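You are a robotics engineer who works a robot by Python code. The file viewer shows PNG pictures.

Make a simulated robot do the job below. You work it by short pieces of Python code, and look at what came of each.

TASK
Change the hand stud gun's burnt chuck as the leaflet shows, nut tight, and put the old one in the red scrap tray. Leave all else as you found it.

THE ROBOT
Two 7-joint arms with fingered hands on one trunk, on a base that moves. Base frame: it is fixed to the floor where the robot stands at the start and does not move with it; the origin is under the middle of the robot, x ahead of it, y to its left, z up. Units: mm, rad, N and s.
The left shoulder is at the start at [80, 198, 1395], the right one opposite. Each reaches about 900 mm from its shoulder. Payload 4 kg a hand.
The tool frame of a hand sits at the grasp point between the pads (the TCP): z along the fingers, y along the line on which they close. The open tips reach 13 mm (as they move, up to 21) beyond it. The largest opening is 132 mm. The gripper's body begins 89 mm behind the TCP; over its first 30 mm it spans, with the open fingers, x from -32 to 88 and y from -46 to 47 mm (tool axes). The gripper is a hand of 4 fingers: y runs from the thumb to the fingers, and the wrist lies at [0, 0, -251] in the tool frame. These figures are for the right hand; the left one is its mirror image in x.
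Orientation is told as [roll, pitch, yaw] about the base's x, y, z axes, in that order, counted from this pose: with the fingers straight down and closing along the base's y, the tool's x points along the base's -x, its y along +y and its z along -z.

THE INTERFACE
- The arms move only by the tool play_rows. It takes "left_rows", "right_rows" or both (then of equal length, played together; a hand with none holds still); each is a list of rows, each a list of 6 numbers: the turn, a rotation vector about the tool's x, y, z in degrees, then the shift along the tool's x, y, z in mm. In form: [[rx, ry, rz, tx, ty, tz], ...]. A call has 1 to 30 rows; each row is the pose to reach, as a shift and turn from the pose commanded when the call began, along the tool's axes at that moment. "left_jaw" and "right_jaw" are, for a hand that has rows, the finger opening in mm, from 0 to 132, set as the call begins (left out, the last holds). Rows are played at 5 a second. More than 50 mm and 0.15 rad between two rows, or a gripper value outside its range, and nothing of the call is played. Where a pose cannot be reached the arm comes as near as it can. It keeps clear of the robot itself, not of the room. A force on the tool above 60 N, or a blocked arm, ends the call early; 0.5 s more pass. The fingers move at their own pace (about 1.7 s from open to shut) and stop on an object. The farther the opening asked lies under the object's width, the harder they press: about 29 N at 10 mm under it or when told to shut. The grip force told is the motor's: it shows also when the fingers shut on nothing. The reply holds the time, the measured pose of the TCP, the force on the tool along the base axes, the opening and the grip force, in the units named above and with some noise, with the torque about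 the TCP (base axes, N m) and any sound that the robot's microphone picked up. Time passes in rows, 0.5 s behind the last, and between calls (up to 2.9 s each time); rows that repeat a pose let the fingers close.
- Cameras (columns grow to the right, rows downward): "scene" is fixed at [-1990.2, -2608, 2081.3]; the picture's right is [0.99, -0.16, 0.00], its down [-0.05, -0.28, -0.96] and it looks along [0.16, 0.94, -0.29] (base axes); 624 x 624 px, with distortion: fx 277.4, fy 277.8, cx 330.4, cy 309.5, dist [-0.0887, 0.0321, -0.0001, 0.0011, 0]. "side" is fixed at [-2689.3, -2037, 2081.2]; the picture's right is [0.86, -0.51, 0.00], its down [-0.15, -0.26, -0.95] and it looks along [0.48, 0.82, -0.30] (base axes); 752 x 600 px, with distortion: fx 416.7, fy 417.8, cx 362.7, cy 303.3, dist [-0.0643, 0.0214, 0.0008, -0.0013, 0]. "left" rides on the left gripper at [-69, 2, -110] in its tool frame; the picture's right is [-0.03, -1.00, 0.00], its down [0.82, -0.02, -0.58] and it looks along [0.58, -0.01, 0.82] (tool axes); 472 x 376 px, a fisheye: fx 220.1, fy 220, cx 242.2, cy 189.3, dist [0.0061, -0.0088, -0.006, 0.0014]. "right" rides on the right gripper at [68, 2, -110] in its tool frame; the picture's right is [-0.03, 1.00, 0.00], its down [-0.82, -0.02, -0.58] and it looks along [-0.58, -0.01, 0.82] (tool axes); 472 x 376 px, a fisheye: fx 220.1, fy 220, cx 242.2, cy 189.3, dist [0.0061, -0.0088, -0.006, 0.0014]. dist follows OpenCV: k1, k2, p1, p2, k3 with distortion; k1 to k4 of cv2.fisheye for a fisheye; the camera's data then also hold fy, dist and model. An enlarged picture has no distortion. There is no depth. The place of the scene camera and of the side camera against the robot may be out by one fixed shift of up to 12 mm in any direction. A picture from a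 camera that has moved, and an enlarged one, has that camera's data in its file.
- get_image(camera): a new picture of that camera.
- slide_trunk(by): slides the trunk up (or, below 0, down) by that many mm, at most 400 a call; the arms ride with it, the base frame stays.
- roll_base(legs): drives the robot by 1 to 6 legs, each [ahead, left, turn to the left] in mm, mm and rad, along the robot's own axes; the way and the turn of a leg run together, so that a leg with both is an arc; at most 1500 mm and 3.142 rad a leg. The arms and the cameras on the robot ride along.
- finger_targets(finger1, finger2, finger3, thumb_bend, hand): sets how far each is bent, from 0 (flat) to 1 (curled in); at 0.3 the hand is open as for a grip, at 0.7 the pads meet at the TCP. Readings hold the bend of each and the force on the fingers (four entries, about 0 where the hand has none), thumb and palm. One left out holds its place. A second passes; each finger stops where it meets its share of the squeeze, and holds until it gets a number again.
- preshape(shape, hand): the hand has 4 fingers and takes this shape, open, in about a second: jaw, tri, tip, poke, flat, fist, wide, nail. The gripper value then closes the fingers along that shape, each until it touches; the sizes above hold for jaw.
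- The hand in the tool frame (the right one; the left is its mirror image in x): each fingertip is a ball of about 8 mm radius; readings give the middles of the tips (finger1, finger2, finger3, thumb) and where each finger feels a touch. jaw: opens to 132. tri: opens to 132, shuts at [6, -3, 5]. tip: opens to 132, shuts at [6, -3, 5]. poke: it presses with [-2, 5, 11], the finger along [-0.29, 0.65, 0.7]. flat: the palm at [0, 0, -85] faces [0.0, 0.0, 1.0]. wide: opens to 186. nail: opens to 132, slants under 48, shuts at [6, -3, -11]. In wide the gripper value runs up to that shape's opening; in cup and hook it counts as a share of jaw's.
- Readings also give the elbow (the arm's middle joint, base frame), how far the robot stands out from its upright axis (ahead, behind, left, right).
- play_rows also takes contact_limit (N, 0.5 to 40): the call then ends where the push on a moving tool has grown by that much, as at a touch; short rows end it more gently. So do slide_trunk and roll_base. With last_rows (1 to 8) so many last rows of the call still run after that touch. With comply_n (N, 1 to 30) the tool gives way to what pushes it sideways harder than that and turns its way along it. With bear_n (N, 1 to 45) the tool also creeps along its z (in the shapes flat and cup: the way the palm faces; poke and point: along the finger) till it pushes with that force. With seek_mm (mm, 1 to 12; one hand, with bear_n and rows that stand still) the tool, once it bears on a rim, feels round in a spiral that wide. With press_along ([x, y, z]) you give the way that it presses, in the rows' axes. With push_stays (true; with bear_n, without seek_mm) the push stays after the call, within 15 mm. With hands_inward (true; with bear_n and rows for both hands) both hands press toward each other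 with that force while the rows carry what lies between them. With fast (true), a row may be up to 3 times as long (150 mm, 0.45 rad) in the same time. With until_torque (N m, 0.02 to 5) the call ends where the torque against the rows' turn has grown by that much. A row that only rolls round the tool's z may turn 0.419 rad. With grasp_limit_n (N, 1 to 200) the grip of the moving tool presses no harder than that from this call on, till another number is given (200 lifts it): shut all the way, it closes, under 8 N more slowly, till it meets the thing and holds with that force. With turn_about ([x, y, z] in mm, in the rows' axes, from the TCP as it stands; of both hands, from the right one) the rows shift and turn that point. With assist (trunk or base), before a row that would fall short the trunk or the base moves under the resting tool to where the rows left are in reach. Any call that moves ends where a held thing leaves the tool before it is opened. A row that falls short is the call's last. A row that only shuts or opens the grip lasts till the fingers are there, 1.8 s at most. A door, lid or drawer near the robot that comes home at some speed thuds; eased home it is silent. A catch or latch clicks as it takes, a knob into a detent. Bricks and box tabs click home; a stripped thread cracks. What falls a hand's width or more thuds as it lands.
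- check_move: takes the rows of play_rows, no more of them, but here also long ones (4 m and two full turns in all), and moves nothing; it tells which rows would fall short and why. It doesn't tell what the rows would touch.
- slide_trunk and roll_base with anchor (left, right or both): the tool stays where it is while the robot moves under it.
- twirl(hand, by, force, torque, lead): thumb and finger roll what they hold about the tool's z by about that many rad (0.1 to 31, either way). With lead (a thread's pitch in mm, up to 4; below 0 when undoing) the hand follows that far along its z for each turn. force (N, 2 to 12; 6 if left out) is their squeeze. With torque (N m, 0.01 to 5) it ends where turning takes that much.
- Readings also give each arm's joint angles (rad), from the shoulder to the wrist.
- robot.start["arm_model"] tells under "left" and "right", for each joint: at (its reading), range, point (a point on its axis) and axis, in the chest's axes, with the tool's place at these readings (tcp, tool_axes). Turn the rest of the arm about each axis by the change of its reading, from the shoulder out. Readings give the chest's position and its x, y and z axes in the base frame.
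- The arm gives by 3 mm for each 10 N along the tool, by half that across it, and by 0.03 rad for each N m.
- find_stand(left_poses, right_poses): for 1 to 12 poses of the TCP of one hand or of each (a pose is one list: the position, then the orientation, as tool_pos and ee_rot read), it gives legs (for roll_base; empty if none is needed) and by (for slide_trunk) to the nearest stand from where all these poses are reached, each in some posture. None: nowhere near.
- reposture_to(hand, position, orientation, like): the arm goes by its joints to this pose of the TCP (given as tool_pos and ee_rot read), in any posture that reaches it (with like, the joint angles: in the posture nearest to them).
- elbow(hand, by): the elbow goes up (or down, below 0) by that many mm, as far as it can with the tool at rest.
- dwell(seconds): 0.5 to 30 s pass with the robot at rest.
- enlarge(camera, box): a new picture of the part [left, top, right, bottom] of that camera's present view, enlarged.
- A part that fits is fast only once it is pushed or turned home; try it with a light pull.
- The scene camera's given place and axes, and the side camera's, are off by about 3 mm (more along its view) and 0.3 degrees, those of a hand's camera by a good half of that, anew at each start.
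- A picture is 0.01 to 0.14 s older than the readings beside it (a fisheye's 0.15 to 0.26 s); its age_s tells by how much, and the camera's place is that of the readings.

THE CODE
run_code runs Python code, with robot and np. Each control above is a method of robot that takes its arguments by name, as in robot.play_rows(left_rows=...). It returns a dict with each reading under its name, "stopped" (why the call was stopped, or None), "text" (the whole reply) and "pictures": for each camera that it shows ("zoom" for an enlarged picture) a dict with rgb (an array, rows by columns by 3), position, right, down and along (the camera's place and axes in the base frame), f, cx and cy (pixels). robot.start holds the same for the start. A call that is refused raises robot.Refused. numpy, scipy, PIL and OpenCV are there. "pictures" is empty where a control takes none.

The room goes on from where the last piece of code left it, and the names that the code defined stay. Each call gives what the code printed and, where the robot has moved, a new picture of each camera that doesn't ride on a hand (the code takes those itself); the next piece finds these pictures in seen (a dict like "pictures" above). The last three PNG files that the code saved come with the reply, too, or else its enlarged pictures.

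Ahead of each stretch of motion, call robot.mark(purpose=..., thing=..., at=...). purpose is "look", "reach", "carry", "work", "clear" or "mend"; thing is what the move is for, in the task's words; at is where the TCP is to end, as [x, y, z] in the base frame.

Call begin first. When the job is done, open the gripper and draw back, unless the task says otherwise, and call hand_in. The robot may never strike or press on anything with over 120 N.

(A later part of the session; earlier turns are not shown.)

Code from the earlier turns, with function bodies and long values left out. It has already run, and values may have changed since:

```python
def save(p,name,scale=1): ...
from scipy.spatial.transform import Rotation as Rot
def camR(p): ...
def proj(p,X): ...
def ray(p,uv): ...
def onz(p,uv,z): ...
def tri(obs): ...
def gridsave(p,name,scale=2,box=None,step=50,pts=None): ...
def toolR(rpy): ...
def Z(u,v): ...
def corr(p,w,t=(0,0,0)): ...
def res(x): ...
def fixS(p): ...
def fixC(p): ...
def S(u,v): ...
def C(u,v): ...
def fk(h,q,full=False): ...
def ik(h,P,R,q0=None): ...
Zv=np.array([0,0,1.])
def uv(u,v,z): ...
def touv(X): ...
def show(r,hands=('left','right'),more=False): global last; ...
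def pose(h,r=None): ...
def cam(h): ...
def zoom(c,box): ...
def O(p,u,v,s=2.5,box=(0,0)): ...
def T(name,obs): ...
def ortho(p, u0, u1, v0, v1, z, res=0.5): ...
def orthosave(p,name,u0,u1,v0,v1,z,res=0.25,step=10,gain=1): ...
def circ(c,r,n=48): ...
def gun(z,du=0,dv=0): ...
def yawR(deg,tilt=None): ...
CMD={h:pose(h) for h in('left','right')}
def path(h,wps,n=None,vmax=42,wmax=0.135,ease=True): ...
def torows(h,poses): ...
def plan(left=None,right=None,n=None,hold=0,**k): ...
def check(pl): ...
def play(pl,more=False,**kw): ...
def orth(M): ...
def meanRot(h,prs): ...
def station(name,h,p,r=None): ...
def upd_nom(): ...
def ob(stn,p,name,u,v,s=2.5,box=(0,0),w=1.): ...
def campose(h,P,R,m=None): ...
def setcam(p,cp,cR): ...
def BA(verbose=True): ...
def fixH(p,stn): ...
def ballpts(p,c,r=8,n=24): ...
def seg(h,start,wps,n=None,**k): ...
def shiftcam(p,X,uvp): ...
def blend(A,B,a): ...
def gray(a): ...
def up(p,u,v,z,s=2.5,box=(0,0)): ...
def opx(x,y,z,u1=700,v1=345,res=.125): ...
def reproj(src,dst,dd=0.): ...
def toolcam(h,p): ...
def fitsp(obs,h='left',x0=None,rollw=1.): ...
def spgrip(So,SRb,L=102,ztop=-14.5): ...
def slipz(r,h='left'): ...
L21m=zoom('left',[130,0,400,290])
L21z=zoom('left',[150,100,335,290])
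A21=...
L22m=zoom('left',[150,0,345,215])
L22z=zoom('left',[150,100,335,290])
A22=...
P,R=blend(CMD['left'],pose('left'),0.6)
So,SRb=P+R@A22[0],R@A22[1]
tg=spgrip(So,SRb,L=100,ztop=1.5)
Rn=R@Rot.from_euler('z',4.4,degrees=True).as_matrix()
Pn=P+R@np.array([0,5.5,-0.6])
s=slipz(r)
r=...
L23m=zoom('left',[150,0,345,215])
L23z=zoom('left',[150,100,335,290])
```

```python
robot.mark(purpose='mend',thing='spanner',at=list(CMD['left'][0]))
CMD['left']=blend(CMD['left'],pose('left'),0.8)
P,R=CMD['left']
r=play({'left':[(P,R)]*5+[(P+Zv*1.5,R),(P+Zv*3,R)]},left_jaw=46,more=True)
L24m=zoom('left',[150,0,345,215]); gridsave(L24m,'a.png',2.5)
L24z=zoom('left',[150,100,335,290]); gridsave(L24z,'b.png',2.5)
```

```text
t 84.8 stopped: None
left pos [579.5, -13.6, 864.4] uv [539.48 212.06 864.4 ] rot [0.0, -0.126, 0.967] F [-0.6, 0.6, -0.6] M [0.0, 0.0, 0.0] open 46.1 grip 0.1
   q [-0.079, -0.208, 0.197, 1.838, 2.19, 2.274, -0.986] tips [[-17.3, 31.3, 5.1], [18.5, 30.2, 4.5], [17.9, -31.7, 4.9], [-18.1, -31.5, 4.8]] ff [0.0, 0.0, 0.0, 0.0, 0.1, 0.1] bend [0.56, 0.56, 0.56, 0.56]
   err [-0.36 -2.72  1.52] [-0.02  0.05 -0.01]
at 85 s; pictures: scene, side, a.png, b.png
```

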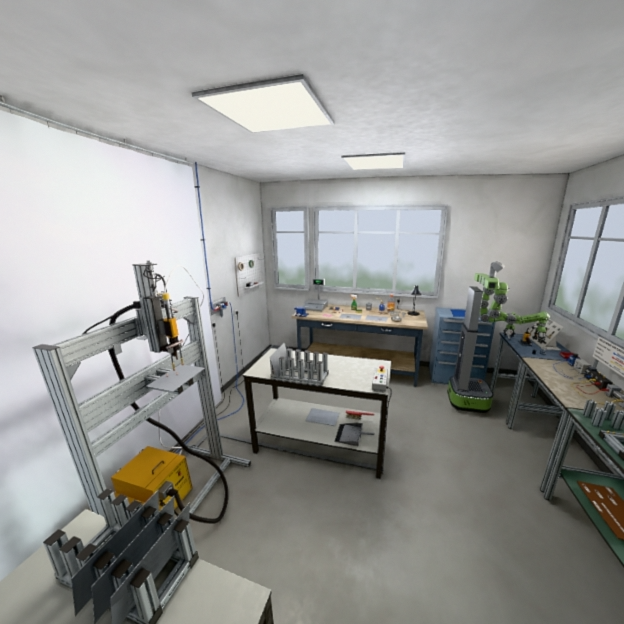

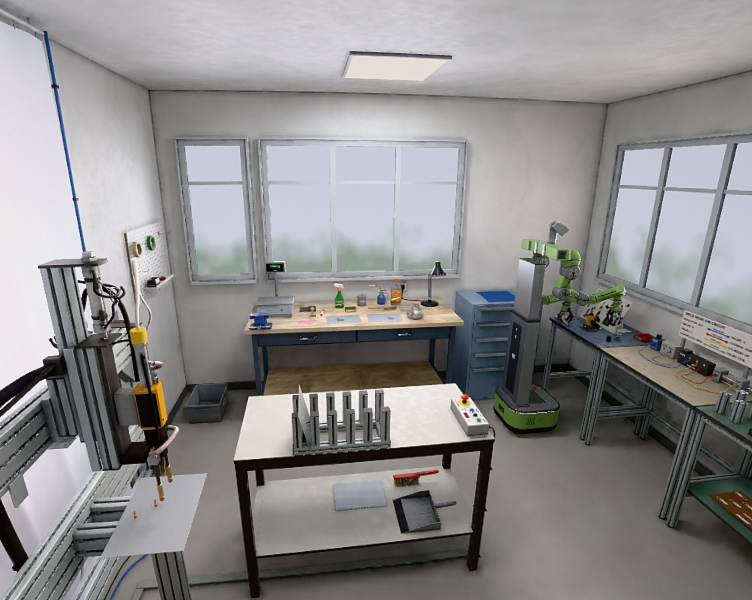

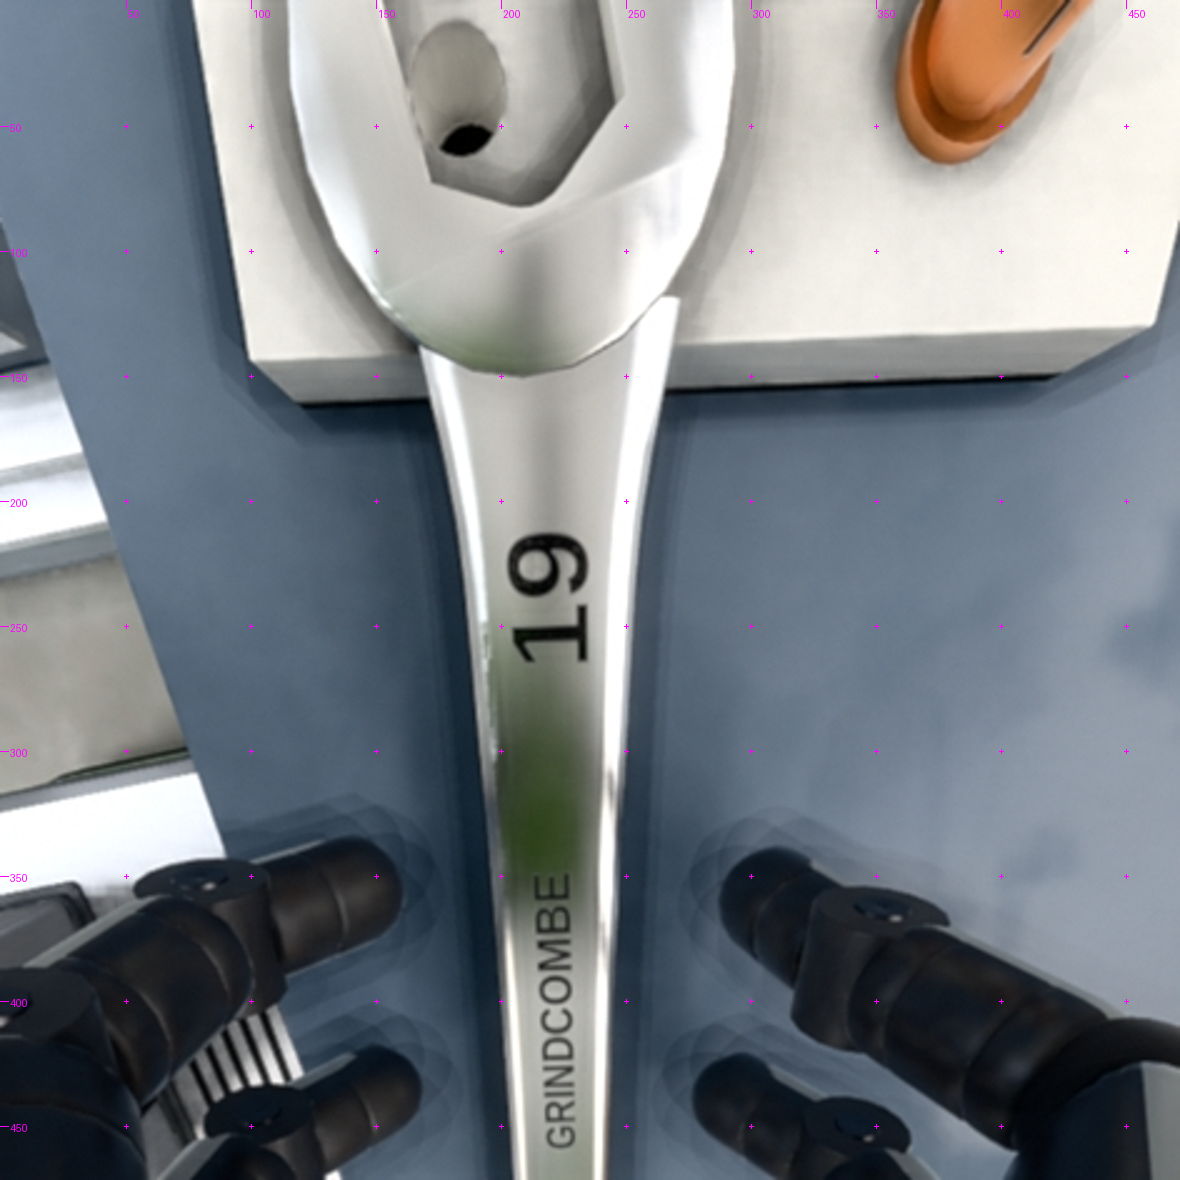

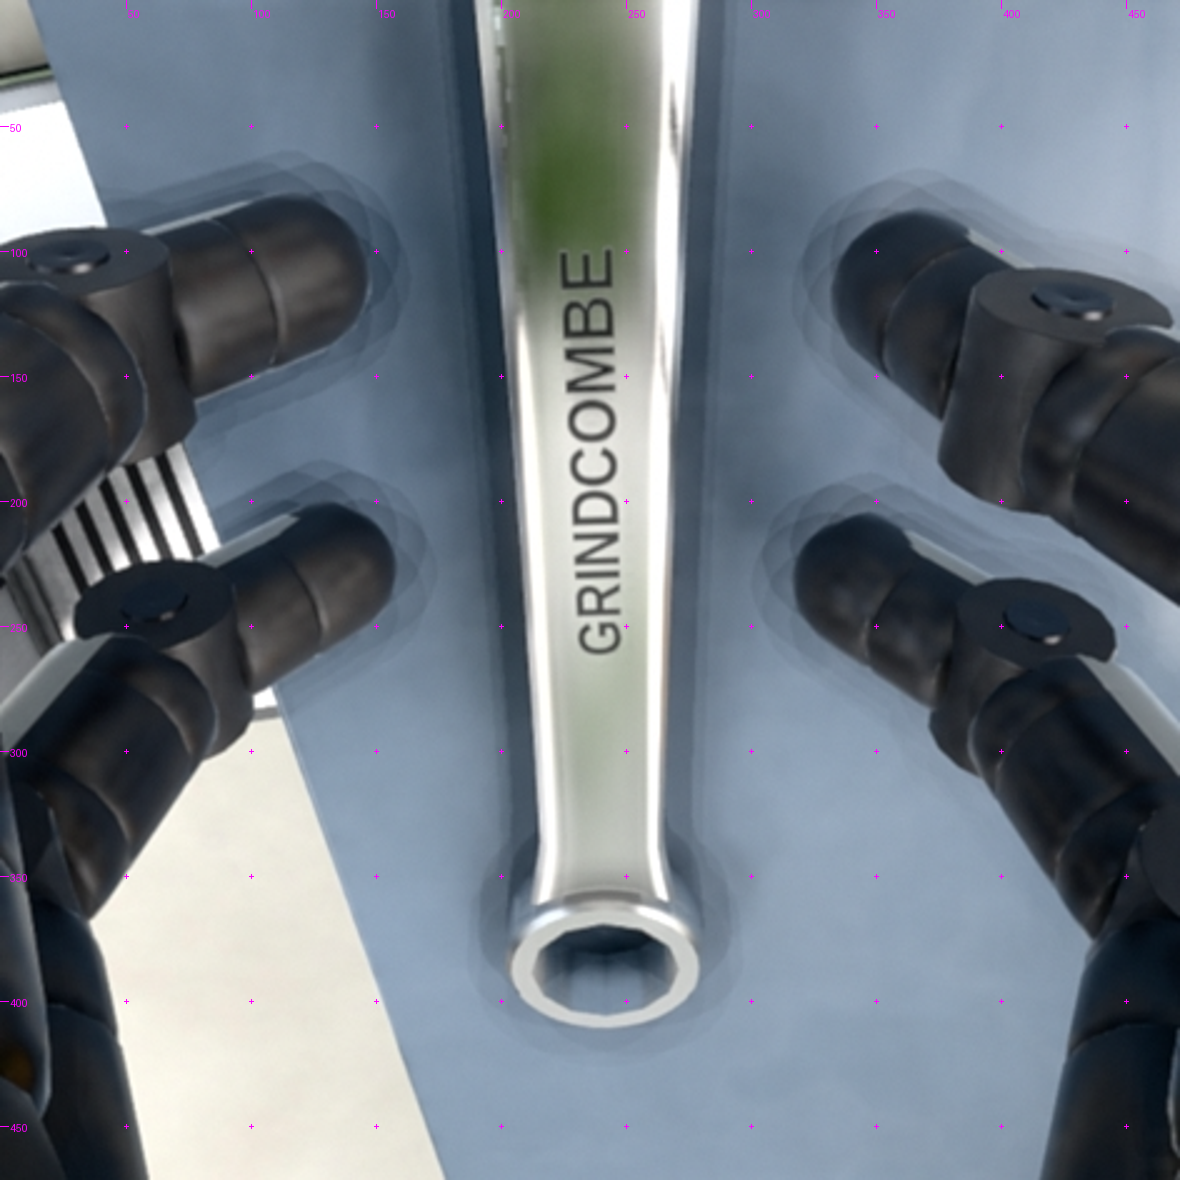

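```python
A24=fitsp([(L24m,'jawA',622,97),(L24m,'jawB',431,182),(L24m,'neck',681,299),(L24m,'oneA',586,604),(L24m,'oneB',586,662),(L24m,'nine',546,532),(L24z,'E',611,250),(L24z,'G',599,655),(L24z,'ring',605,969)],rollw=30)
P,R=uv(539.6,213.0,863.8),pose('left')[1]; CMD['left']=(P,R)
So,SRb=P+R@A24[0],R@A24[1]
print('mouth',touv(So),'X',touv(SRb[:,0])*100,'Z',touv(SRb[:,2])*100)
X_=SRb[:,0]; Y_=np.cross(Zv,X_); Y_/=np.linalg.norm(Y_); SRl=np.array([X_,Y_,np.cross(X_,Y_)]).T
tg=spgrip(So,SRl,L=104,ztop=-9.3); print(touv(tg[0]),np.degrees(Rot.from_matrix(tg[1]@R.T).as_rotvec()))
robot.mark(purpose='reach',thing='spanner',at=list(tg[0]))
r=robot.preshape(shape='nail',hand='left'); show(r,('left',))
ps=path('left',[(tg[0]+Zv*14,tg[1])],4)+[(tg[0]+Zv*14,tg[1])]*4+[(tg[0]+Zv*z,tg[1]) for z in (10,5,1,0)]
r=play({'left':ps},left_jaw=29,more=True)
L25m=zoom('left',[150,0,345,215]); gridsave(L25m,'a.png',2.5)
L25z=zoom('left',[150,100,335,290]); gridsave(L25z,'b.png',2.5)
```

```text
origin [-99.18   7.58   3.24] rot deg [-0.95 -0.04 -2.43] res [ 1.04 -1.06 -1.13  0.57 -0.38  0.4  -0.48  1.12  0.32  0.26 -0.24  0.99  1.24 -1.65 -0.17 -1.01 -0.53  1.01 -0.5 ]
  shank top at x=-18: [-18.23   0.55   3.73]
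  shank top at x=18: [17.74 -0.98  3.77]
mouth [552.37 311.26 873.05] X [16.1  97.88 12.65] Z [ -0.95 -12.67  99.19]
[539.37 210.09 850.31] [ 0.04 -0.03  2.45]
t 85.7 stopped: None
left pos [579.7, -13.5, 864.4] uv [539.62 212.23 864.4 ] rot [0.0, -0.126, 0.967] F [-0.3, -0.9, 0.3] M [0.02, 0.0, 0.04] open 130.7 grip 0.0
t 88.6 stopped: None
left pos [579.5, -14.5, 851.3] uv [539.82 211.23 851.3 ] rot [-0.006, -0.131, 1.007] F [0.3, -0.5, -0.6] M [0.02, -0.01, -0.02] open 30.4 grip 0.0
   q [-0.089, -0.194, 0.166, 1.817, 2.227, 2.211, -0.89] tips [[-18.7, 23.4, -11.9], [18.0, 22.9, -11.6], [18.1, -21.8, -11.3], [-18.3, -23.0, -11.3]] ff [0.1, 0.1, 0.1, 0.0, 0.0, 0.0] bend [0.66, 0.66, 0.66, 0.51]
   err [0.45 1.15 0.99] [ 0.02 -0.41 -0.2 ]
at 89 s; pictures: scene, side, a.png, b.png
```

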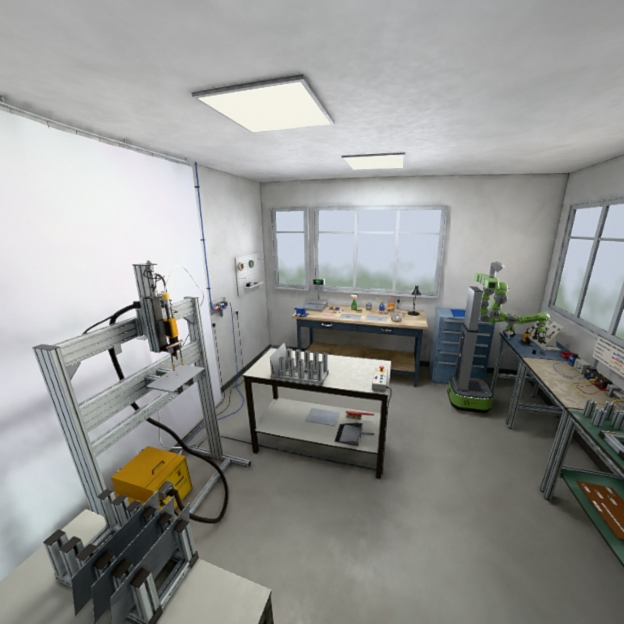

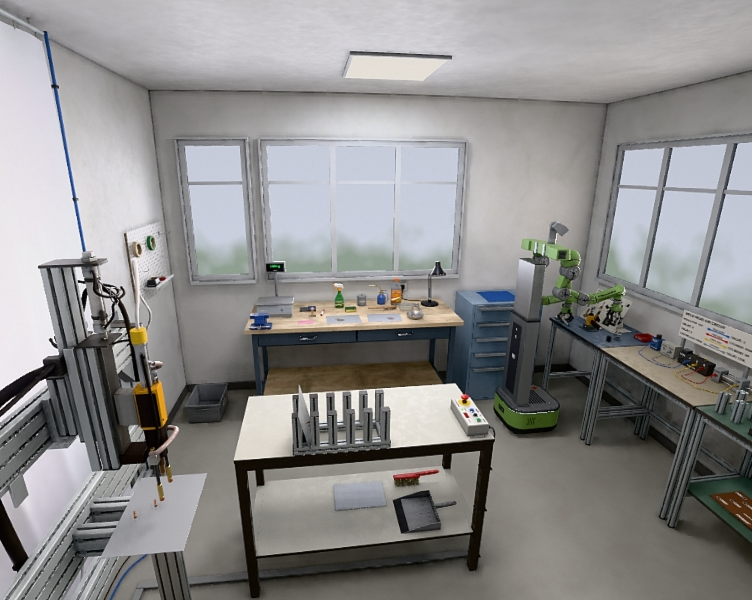

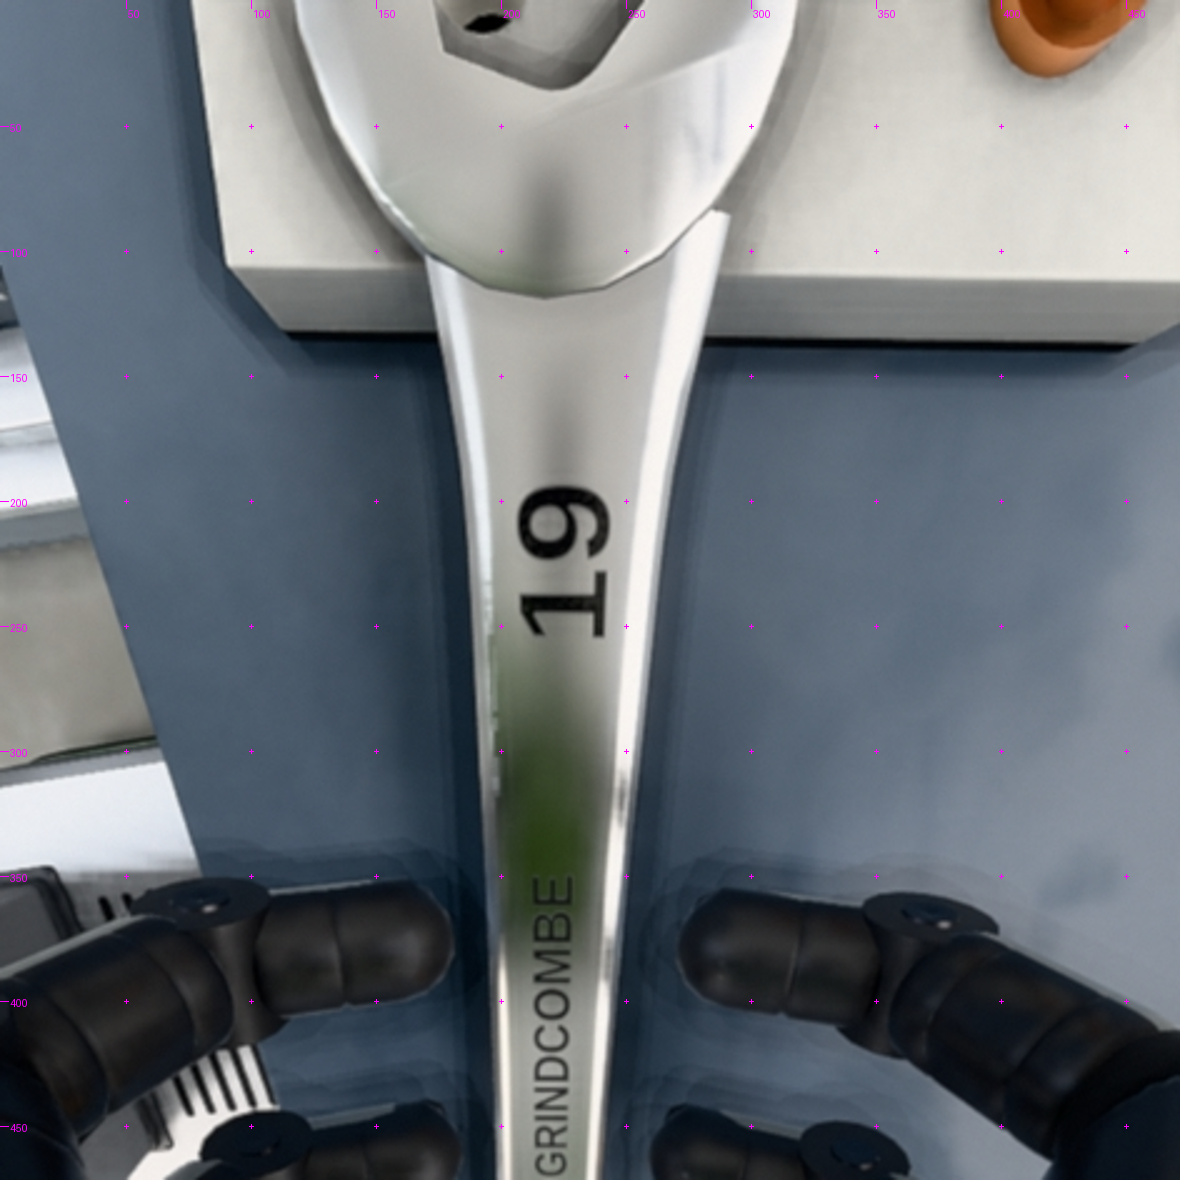

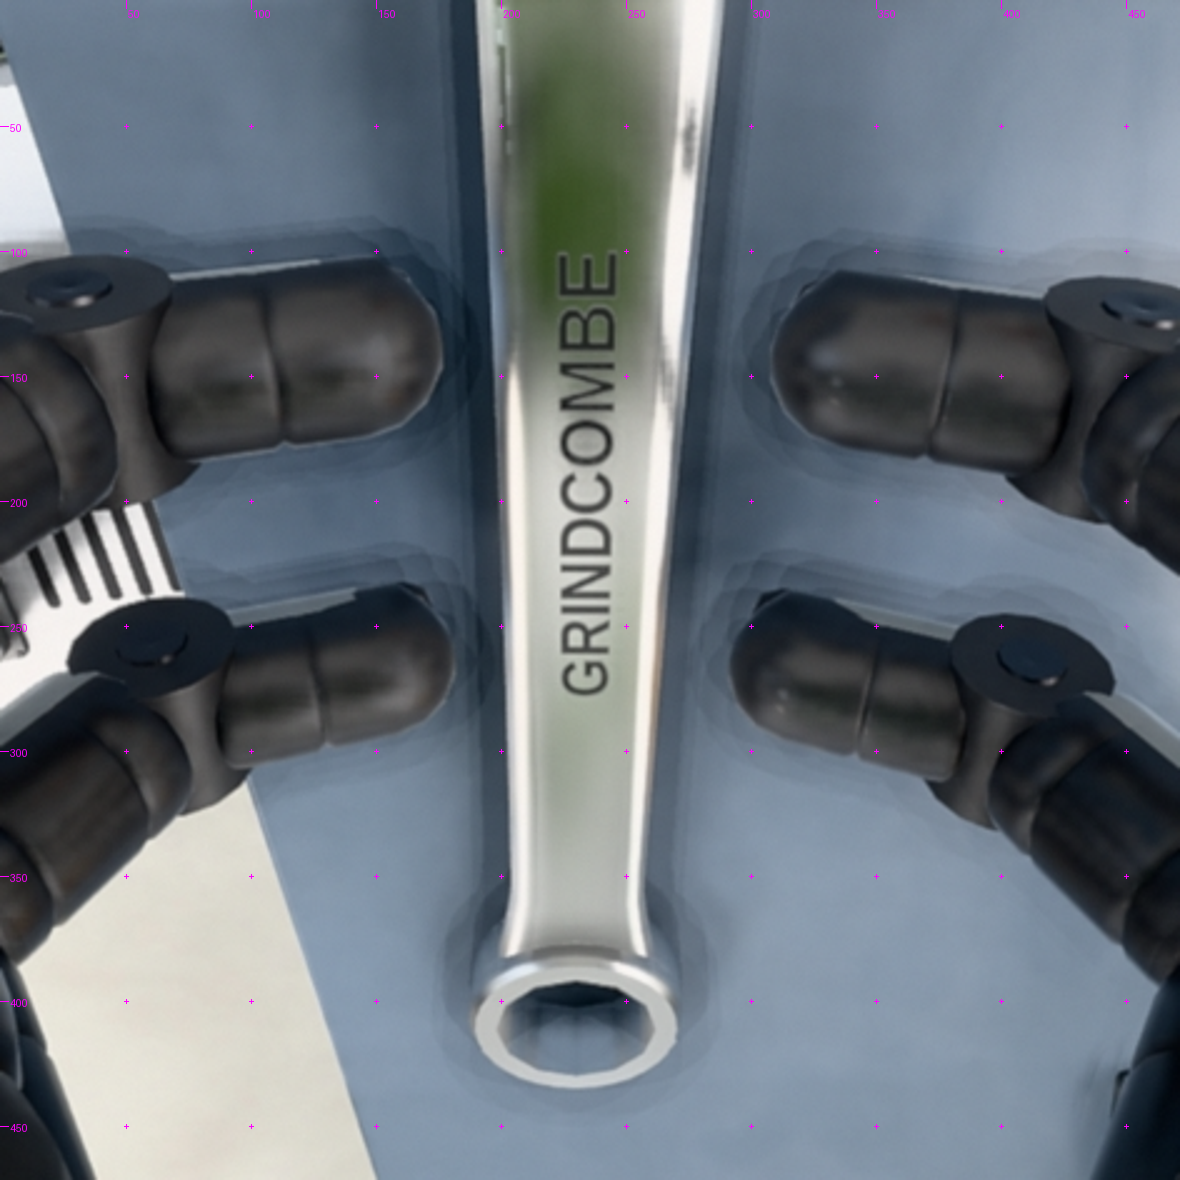

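```python
A25=fitsp([(L25m,'jawB',444,50),(L25m,'neck',732,215),(L25m,'oneA',606,572),(L25m,'oneB',604,638),(L25m,'nine',563,485),(L25z,'E',616,253),(L25z,'G',585,697),(L25z,'ring',576,1028)],rollw=30)
zt=(A25[0]+A25[1]@np.array([-104,-3.6,-.35])); print(zt)
if abs(zt[2]+9.5)<1.0:
    r=play({'left':[CMD['left']]},left_jaw=0,grasp_limit_n=6,more=True); print('dz',slipz(r))
    r=play({'left':[CMD['left']]*2},left_jaw=0,grasp_limit_n=10,more=True); print('dz',slipz(r))
    L26z=zoom('left',[150,100,335,290]); gridsave(L26z,'b.png',2.5)
```

```text
origin [-103.67    4.29   -8.73] rot deg [-0.65  0.07 -0.13] res [-0.72 -0.13  0.16 -0.44 -0.55  0.84 -0.04  0.4   0.12  0.8   1.78 -0.71 -0.57 -1.3  -0.51  0.92 -0.34]
  shank top at x=-18: [-18.01   0.51  -8.44]
  shank top at x=18: [17.99  0.42 -8.48]
[ 0.32  0.46 -8.46]
at 89 s; pictures: none, as the robot has not moved
```

```python
P,R=CMD['left']
r=play({'left':[(P+R@np.array([0,0.4,1.3]),R)]})
r=play({'left':[CMD['left']]},left_jaw=0,grasp_limit_n=6,more=True); print('dz',slipz(r))
L26z=zoom('left',[150,100,335,290]); gridsave(L26z,'a.png',2.5)
r=play({'left':[CMD['left']]*2},left_jaw=0,grasp_limit_n=10,more=True); print('dz',slipz(r))
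L27z=zoom('left',[150,100,335,290]); gridsave(L27z,'b.png',2.5)
```

```text
t 89.0 stopped: None
left pos [579.7, -13.2, 849.8] uv [539.51 212.51 849.8 ] rot [-0.006, -0.131, 1.007] F [0.2, -0.5, 0.6] M [-0.01, -0.01, 0.02] open 30.4 grip 0.0
   err [0.5  2.2  0.77] [ 0.02 -0.41 -0.2 ]
t 90.3 stopped: None
left pos [579.2, -13.5, 850.2] uv [539.16 212.04 850.2 ] rot [-0.006, -0.131, 1.009] F [-1.1, 0.5, 2.2] M [-0.05, -0.01, 0.03] open 15.3 grip 4.6
   q [-0.089, -0.195, 0.164, 1.817, 2.231, 2.204, -0.887] tips [[-18.6, 14.7, -12.3], [17.4, 14.2, -11.3], [18.0, -15.0, -11.7], [-17.7, -15.5, -11.9]] ff [5.6, 4.0, 5.3, 0.0, 2.6, 0.1] bend [0.72, 0.72, 0.72, 0.55]
  | left_touch: [[-19.1, 9.6, -7.2], [18.4, 8.5, -9.1], [18.2, -9.3, -8.1], [-17.7, -9.8, -7.9]]
   err [0.15 1.73 1.17] [ 0.02 -0.41 -0.09]
dz 3.7250000000000005
t 91.0 stopped: None
left pos [578.0, -12.8, 850.4] uv [537.78 212.22 850.4 ] rot [-0.007, -0.13, 1.008] F [-0.8, 0.6, 3.7] M [-0.02, 0.01, 0.04] open 13.6 grip 5.1
   q [-0.087, -0.195, 0.166, 1.817, 2.231, 2.208, -0.888] tips [[-17.9, 13.4, -11.1], [17.4, 14.2, -11.3], [17.8, -13.6, -11.2], [-18.0, -15.5, -11.1]] ff [5.0, 4.5, 5.4, 0.0, 2.6, 0.0] bend [0.72, 0.72, 0.72, 0.56]
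  | left_touch: [[-19.0, 8.4, -5.3], [17.3, 8.7, -8.1], [18.0, -8.8, -7.0], [-17.5, -10.1, -6.6]]
   err [-1.22  1.91  1.37] [-0.06 -0.43 -0.15]
dz 4.425
at 91 s; pictures: scene, side, a.png, b.png
```

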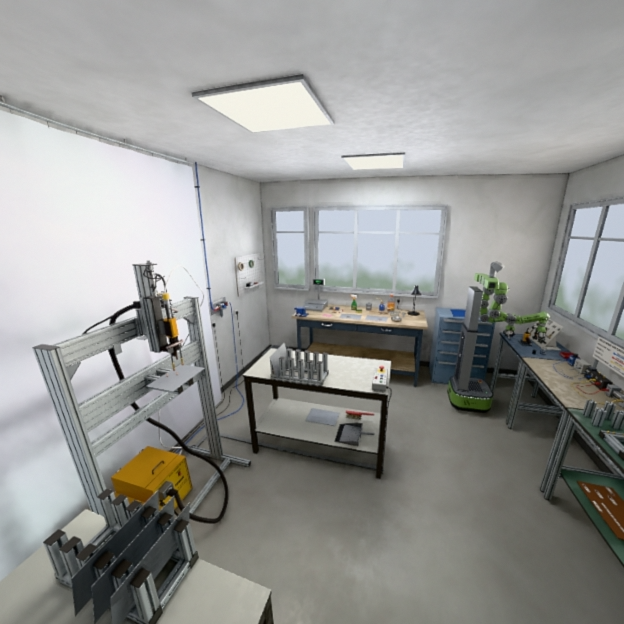

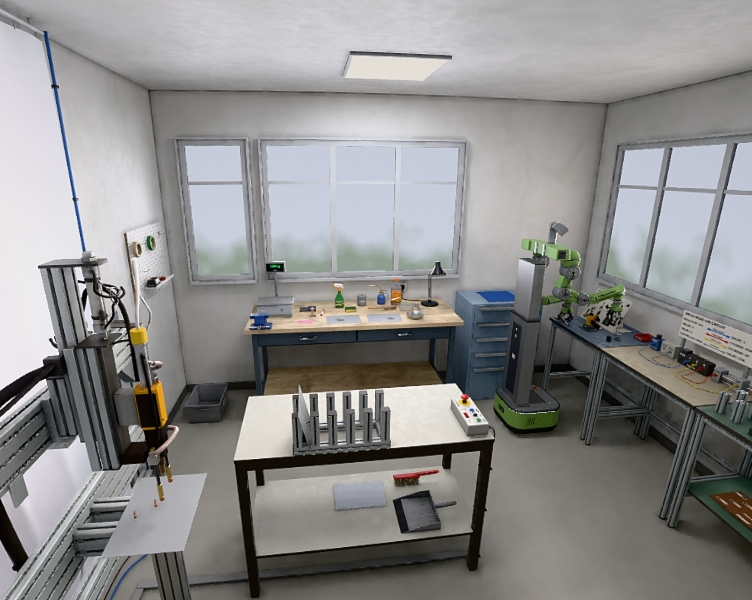

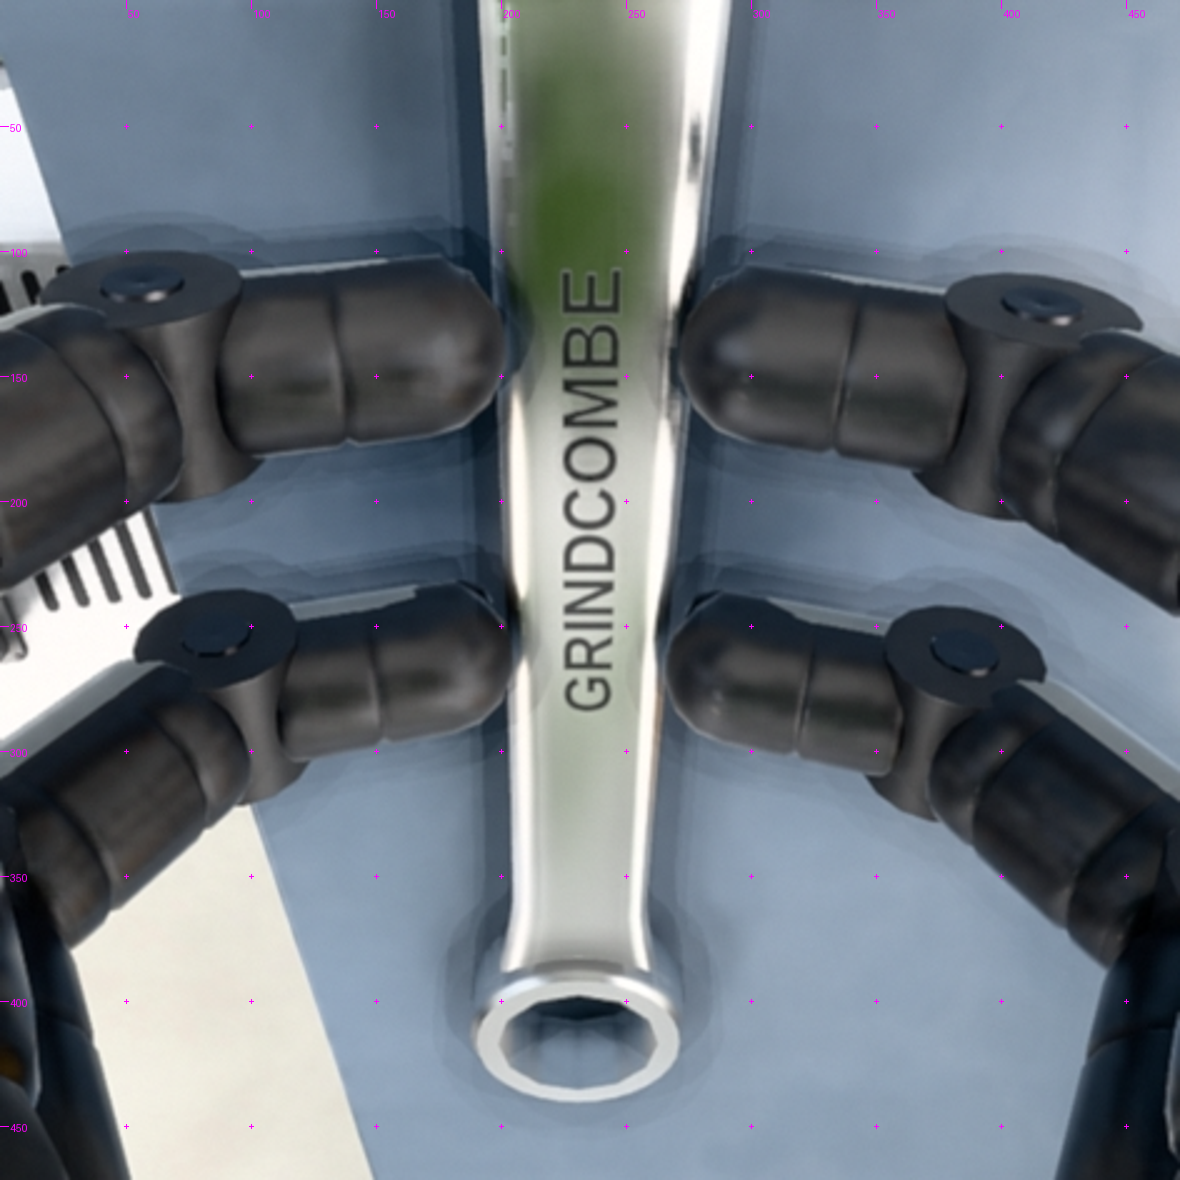

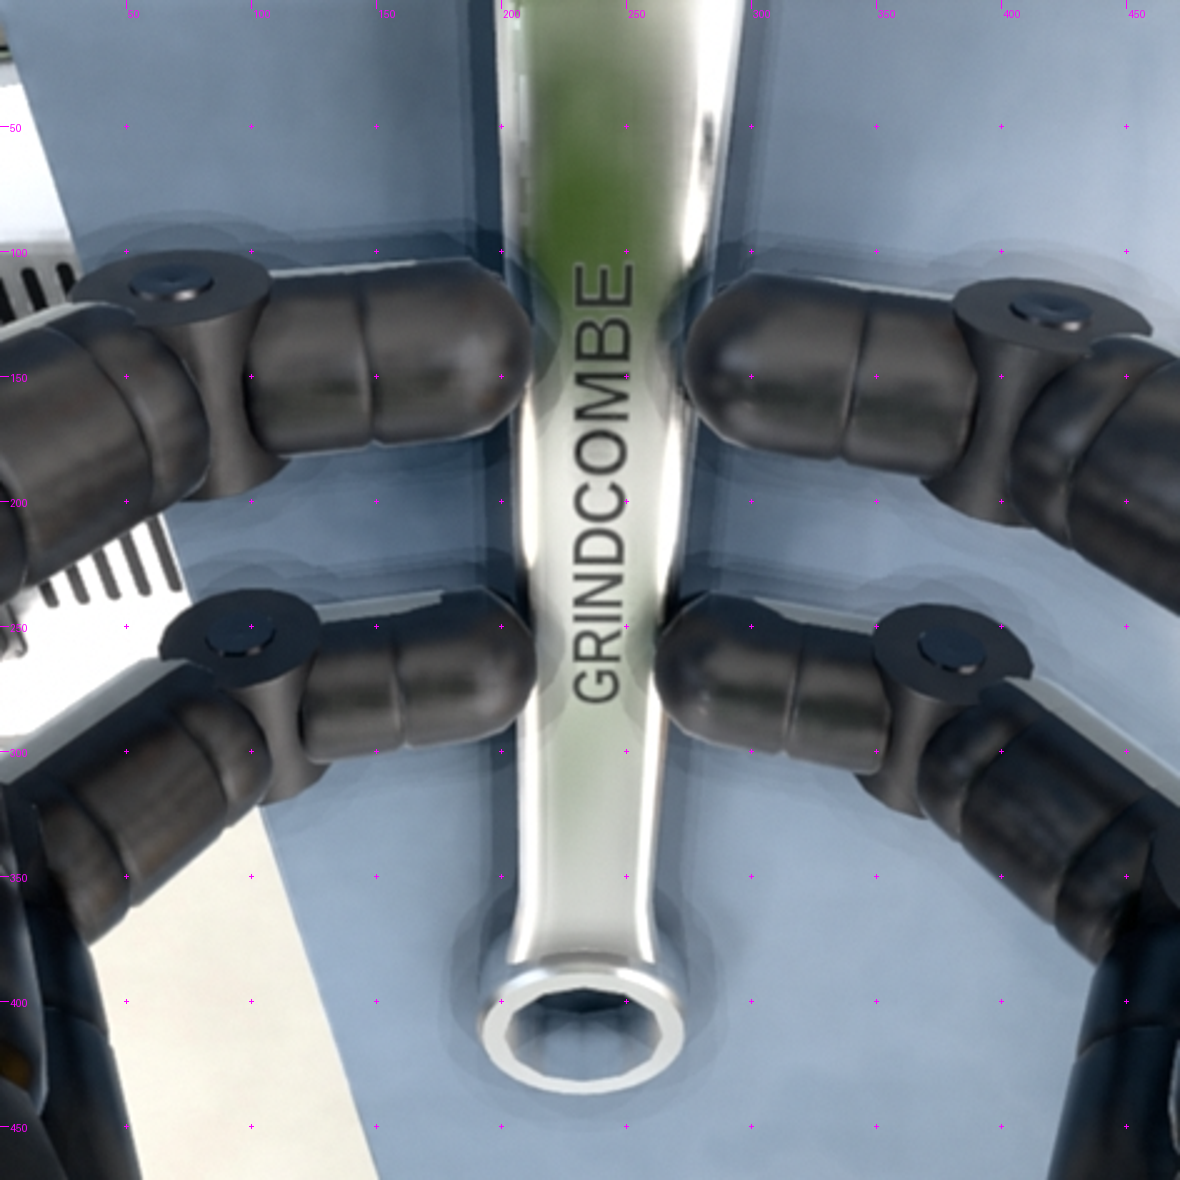

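```python
P,R=CMD['left']
r=play({'left':[(P,R),(P+R@np.array([0,0,-1.8]),R),(P+R@np.array([0,0,-1.8]),R)]},left_jaw=23,more=True)
L28m=zoom('left',[150,0,345,215]); gridsave(L28m,'a.png',2.5)
L28z=zoom('left',[150,100,335,290]); gridsave(L28z,'b.png',2.5)
r=play({'left':[CMD['left']]},left_jaw=0,grasp_limit_n=7,more=True); print('dz',slipz(r))
L29z=zoom('left',[150,100,335,290]); gridsave(L29z,'c.png',2.5)
```

```text
t 92.6 stopped: None
left pos [577.8, -13.2, 850.6] uv [537.75 211.77 850.6 ] rot [-0.005, -0.13, 1.007] F [-0.3, 0.4, -0.3] M [0.01, -0.01, 0.02] open 22.4 grip 0.1
   q [-0.091, -0.197, 0.168, 1.819, 2.227, 2.211, -0.89] tips [[-17.7, 18.6, -10.7], [18.4, 18.6, -11.3], [18.6, -19.0, -11.5], [-17.6, -19.6, -11.3]] ff [0.0, 0.0, 0.1, 0.0, 0.1, 0.1] bend [0.69, 0.69, 0.69, 0.53]
   err [-1.22  1.68 -0.21] [-0.   -0.34 -0.19]
t 93.8 stopped: None
left pos [578.3, -14.2, 851.0] uv [538.6  211.04 851.  ] rot [-0.005, -0.13, 1.009] F [-0.4, 1.0, 2.4] M [-0.04, -0.03, 0.04] open 14.2 grip 5.1
   q [-0.089, -0.197, 0.168, 1.819, 2.225, 2.215, -0.89] tips [[-18.1, 14.4, -10.7], [17.9, 14.2, -10.7], [18.6, -15.0, -11.1], [-17.8, -15.2, -12.6]] ff [4.3, 3.9, 4.4, 0.0, 2.7, 0.1] bend [0.72, 0.72, 0.71, 0.56]
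  | left_touch: [[-19.9, 9.8, -4.8], [18.2, 8.8, -5.9], [17.9, -9.1, -6.5], [-17.9, -9.9, -4.6]]
   err [-0.37  0.96  0.19] [ 0.   -0.34 -0.08]
dz 5.824999999999999
at 94 s; pictures: scene, side, a.png, b.png, c.png
```

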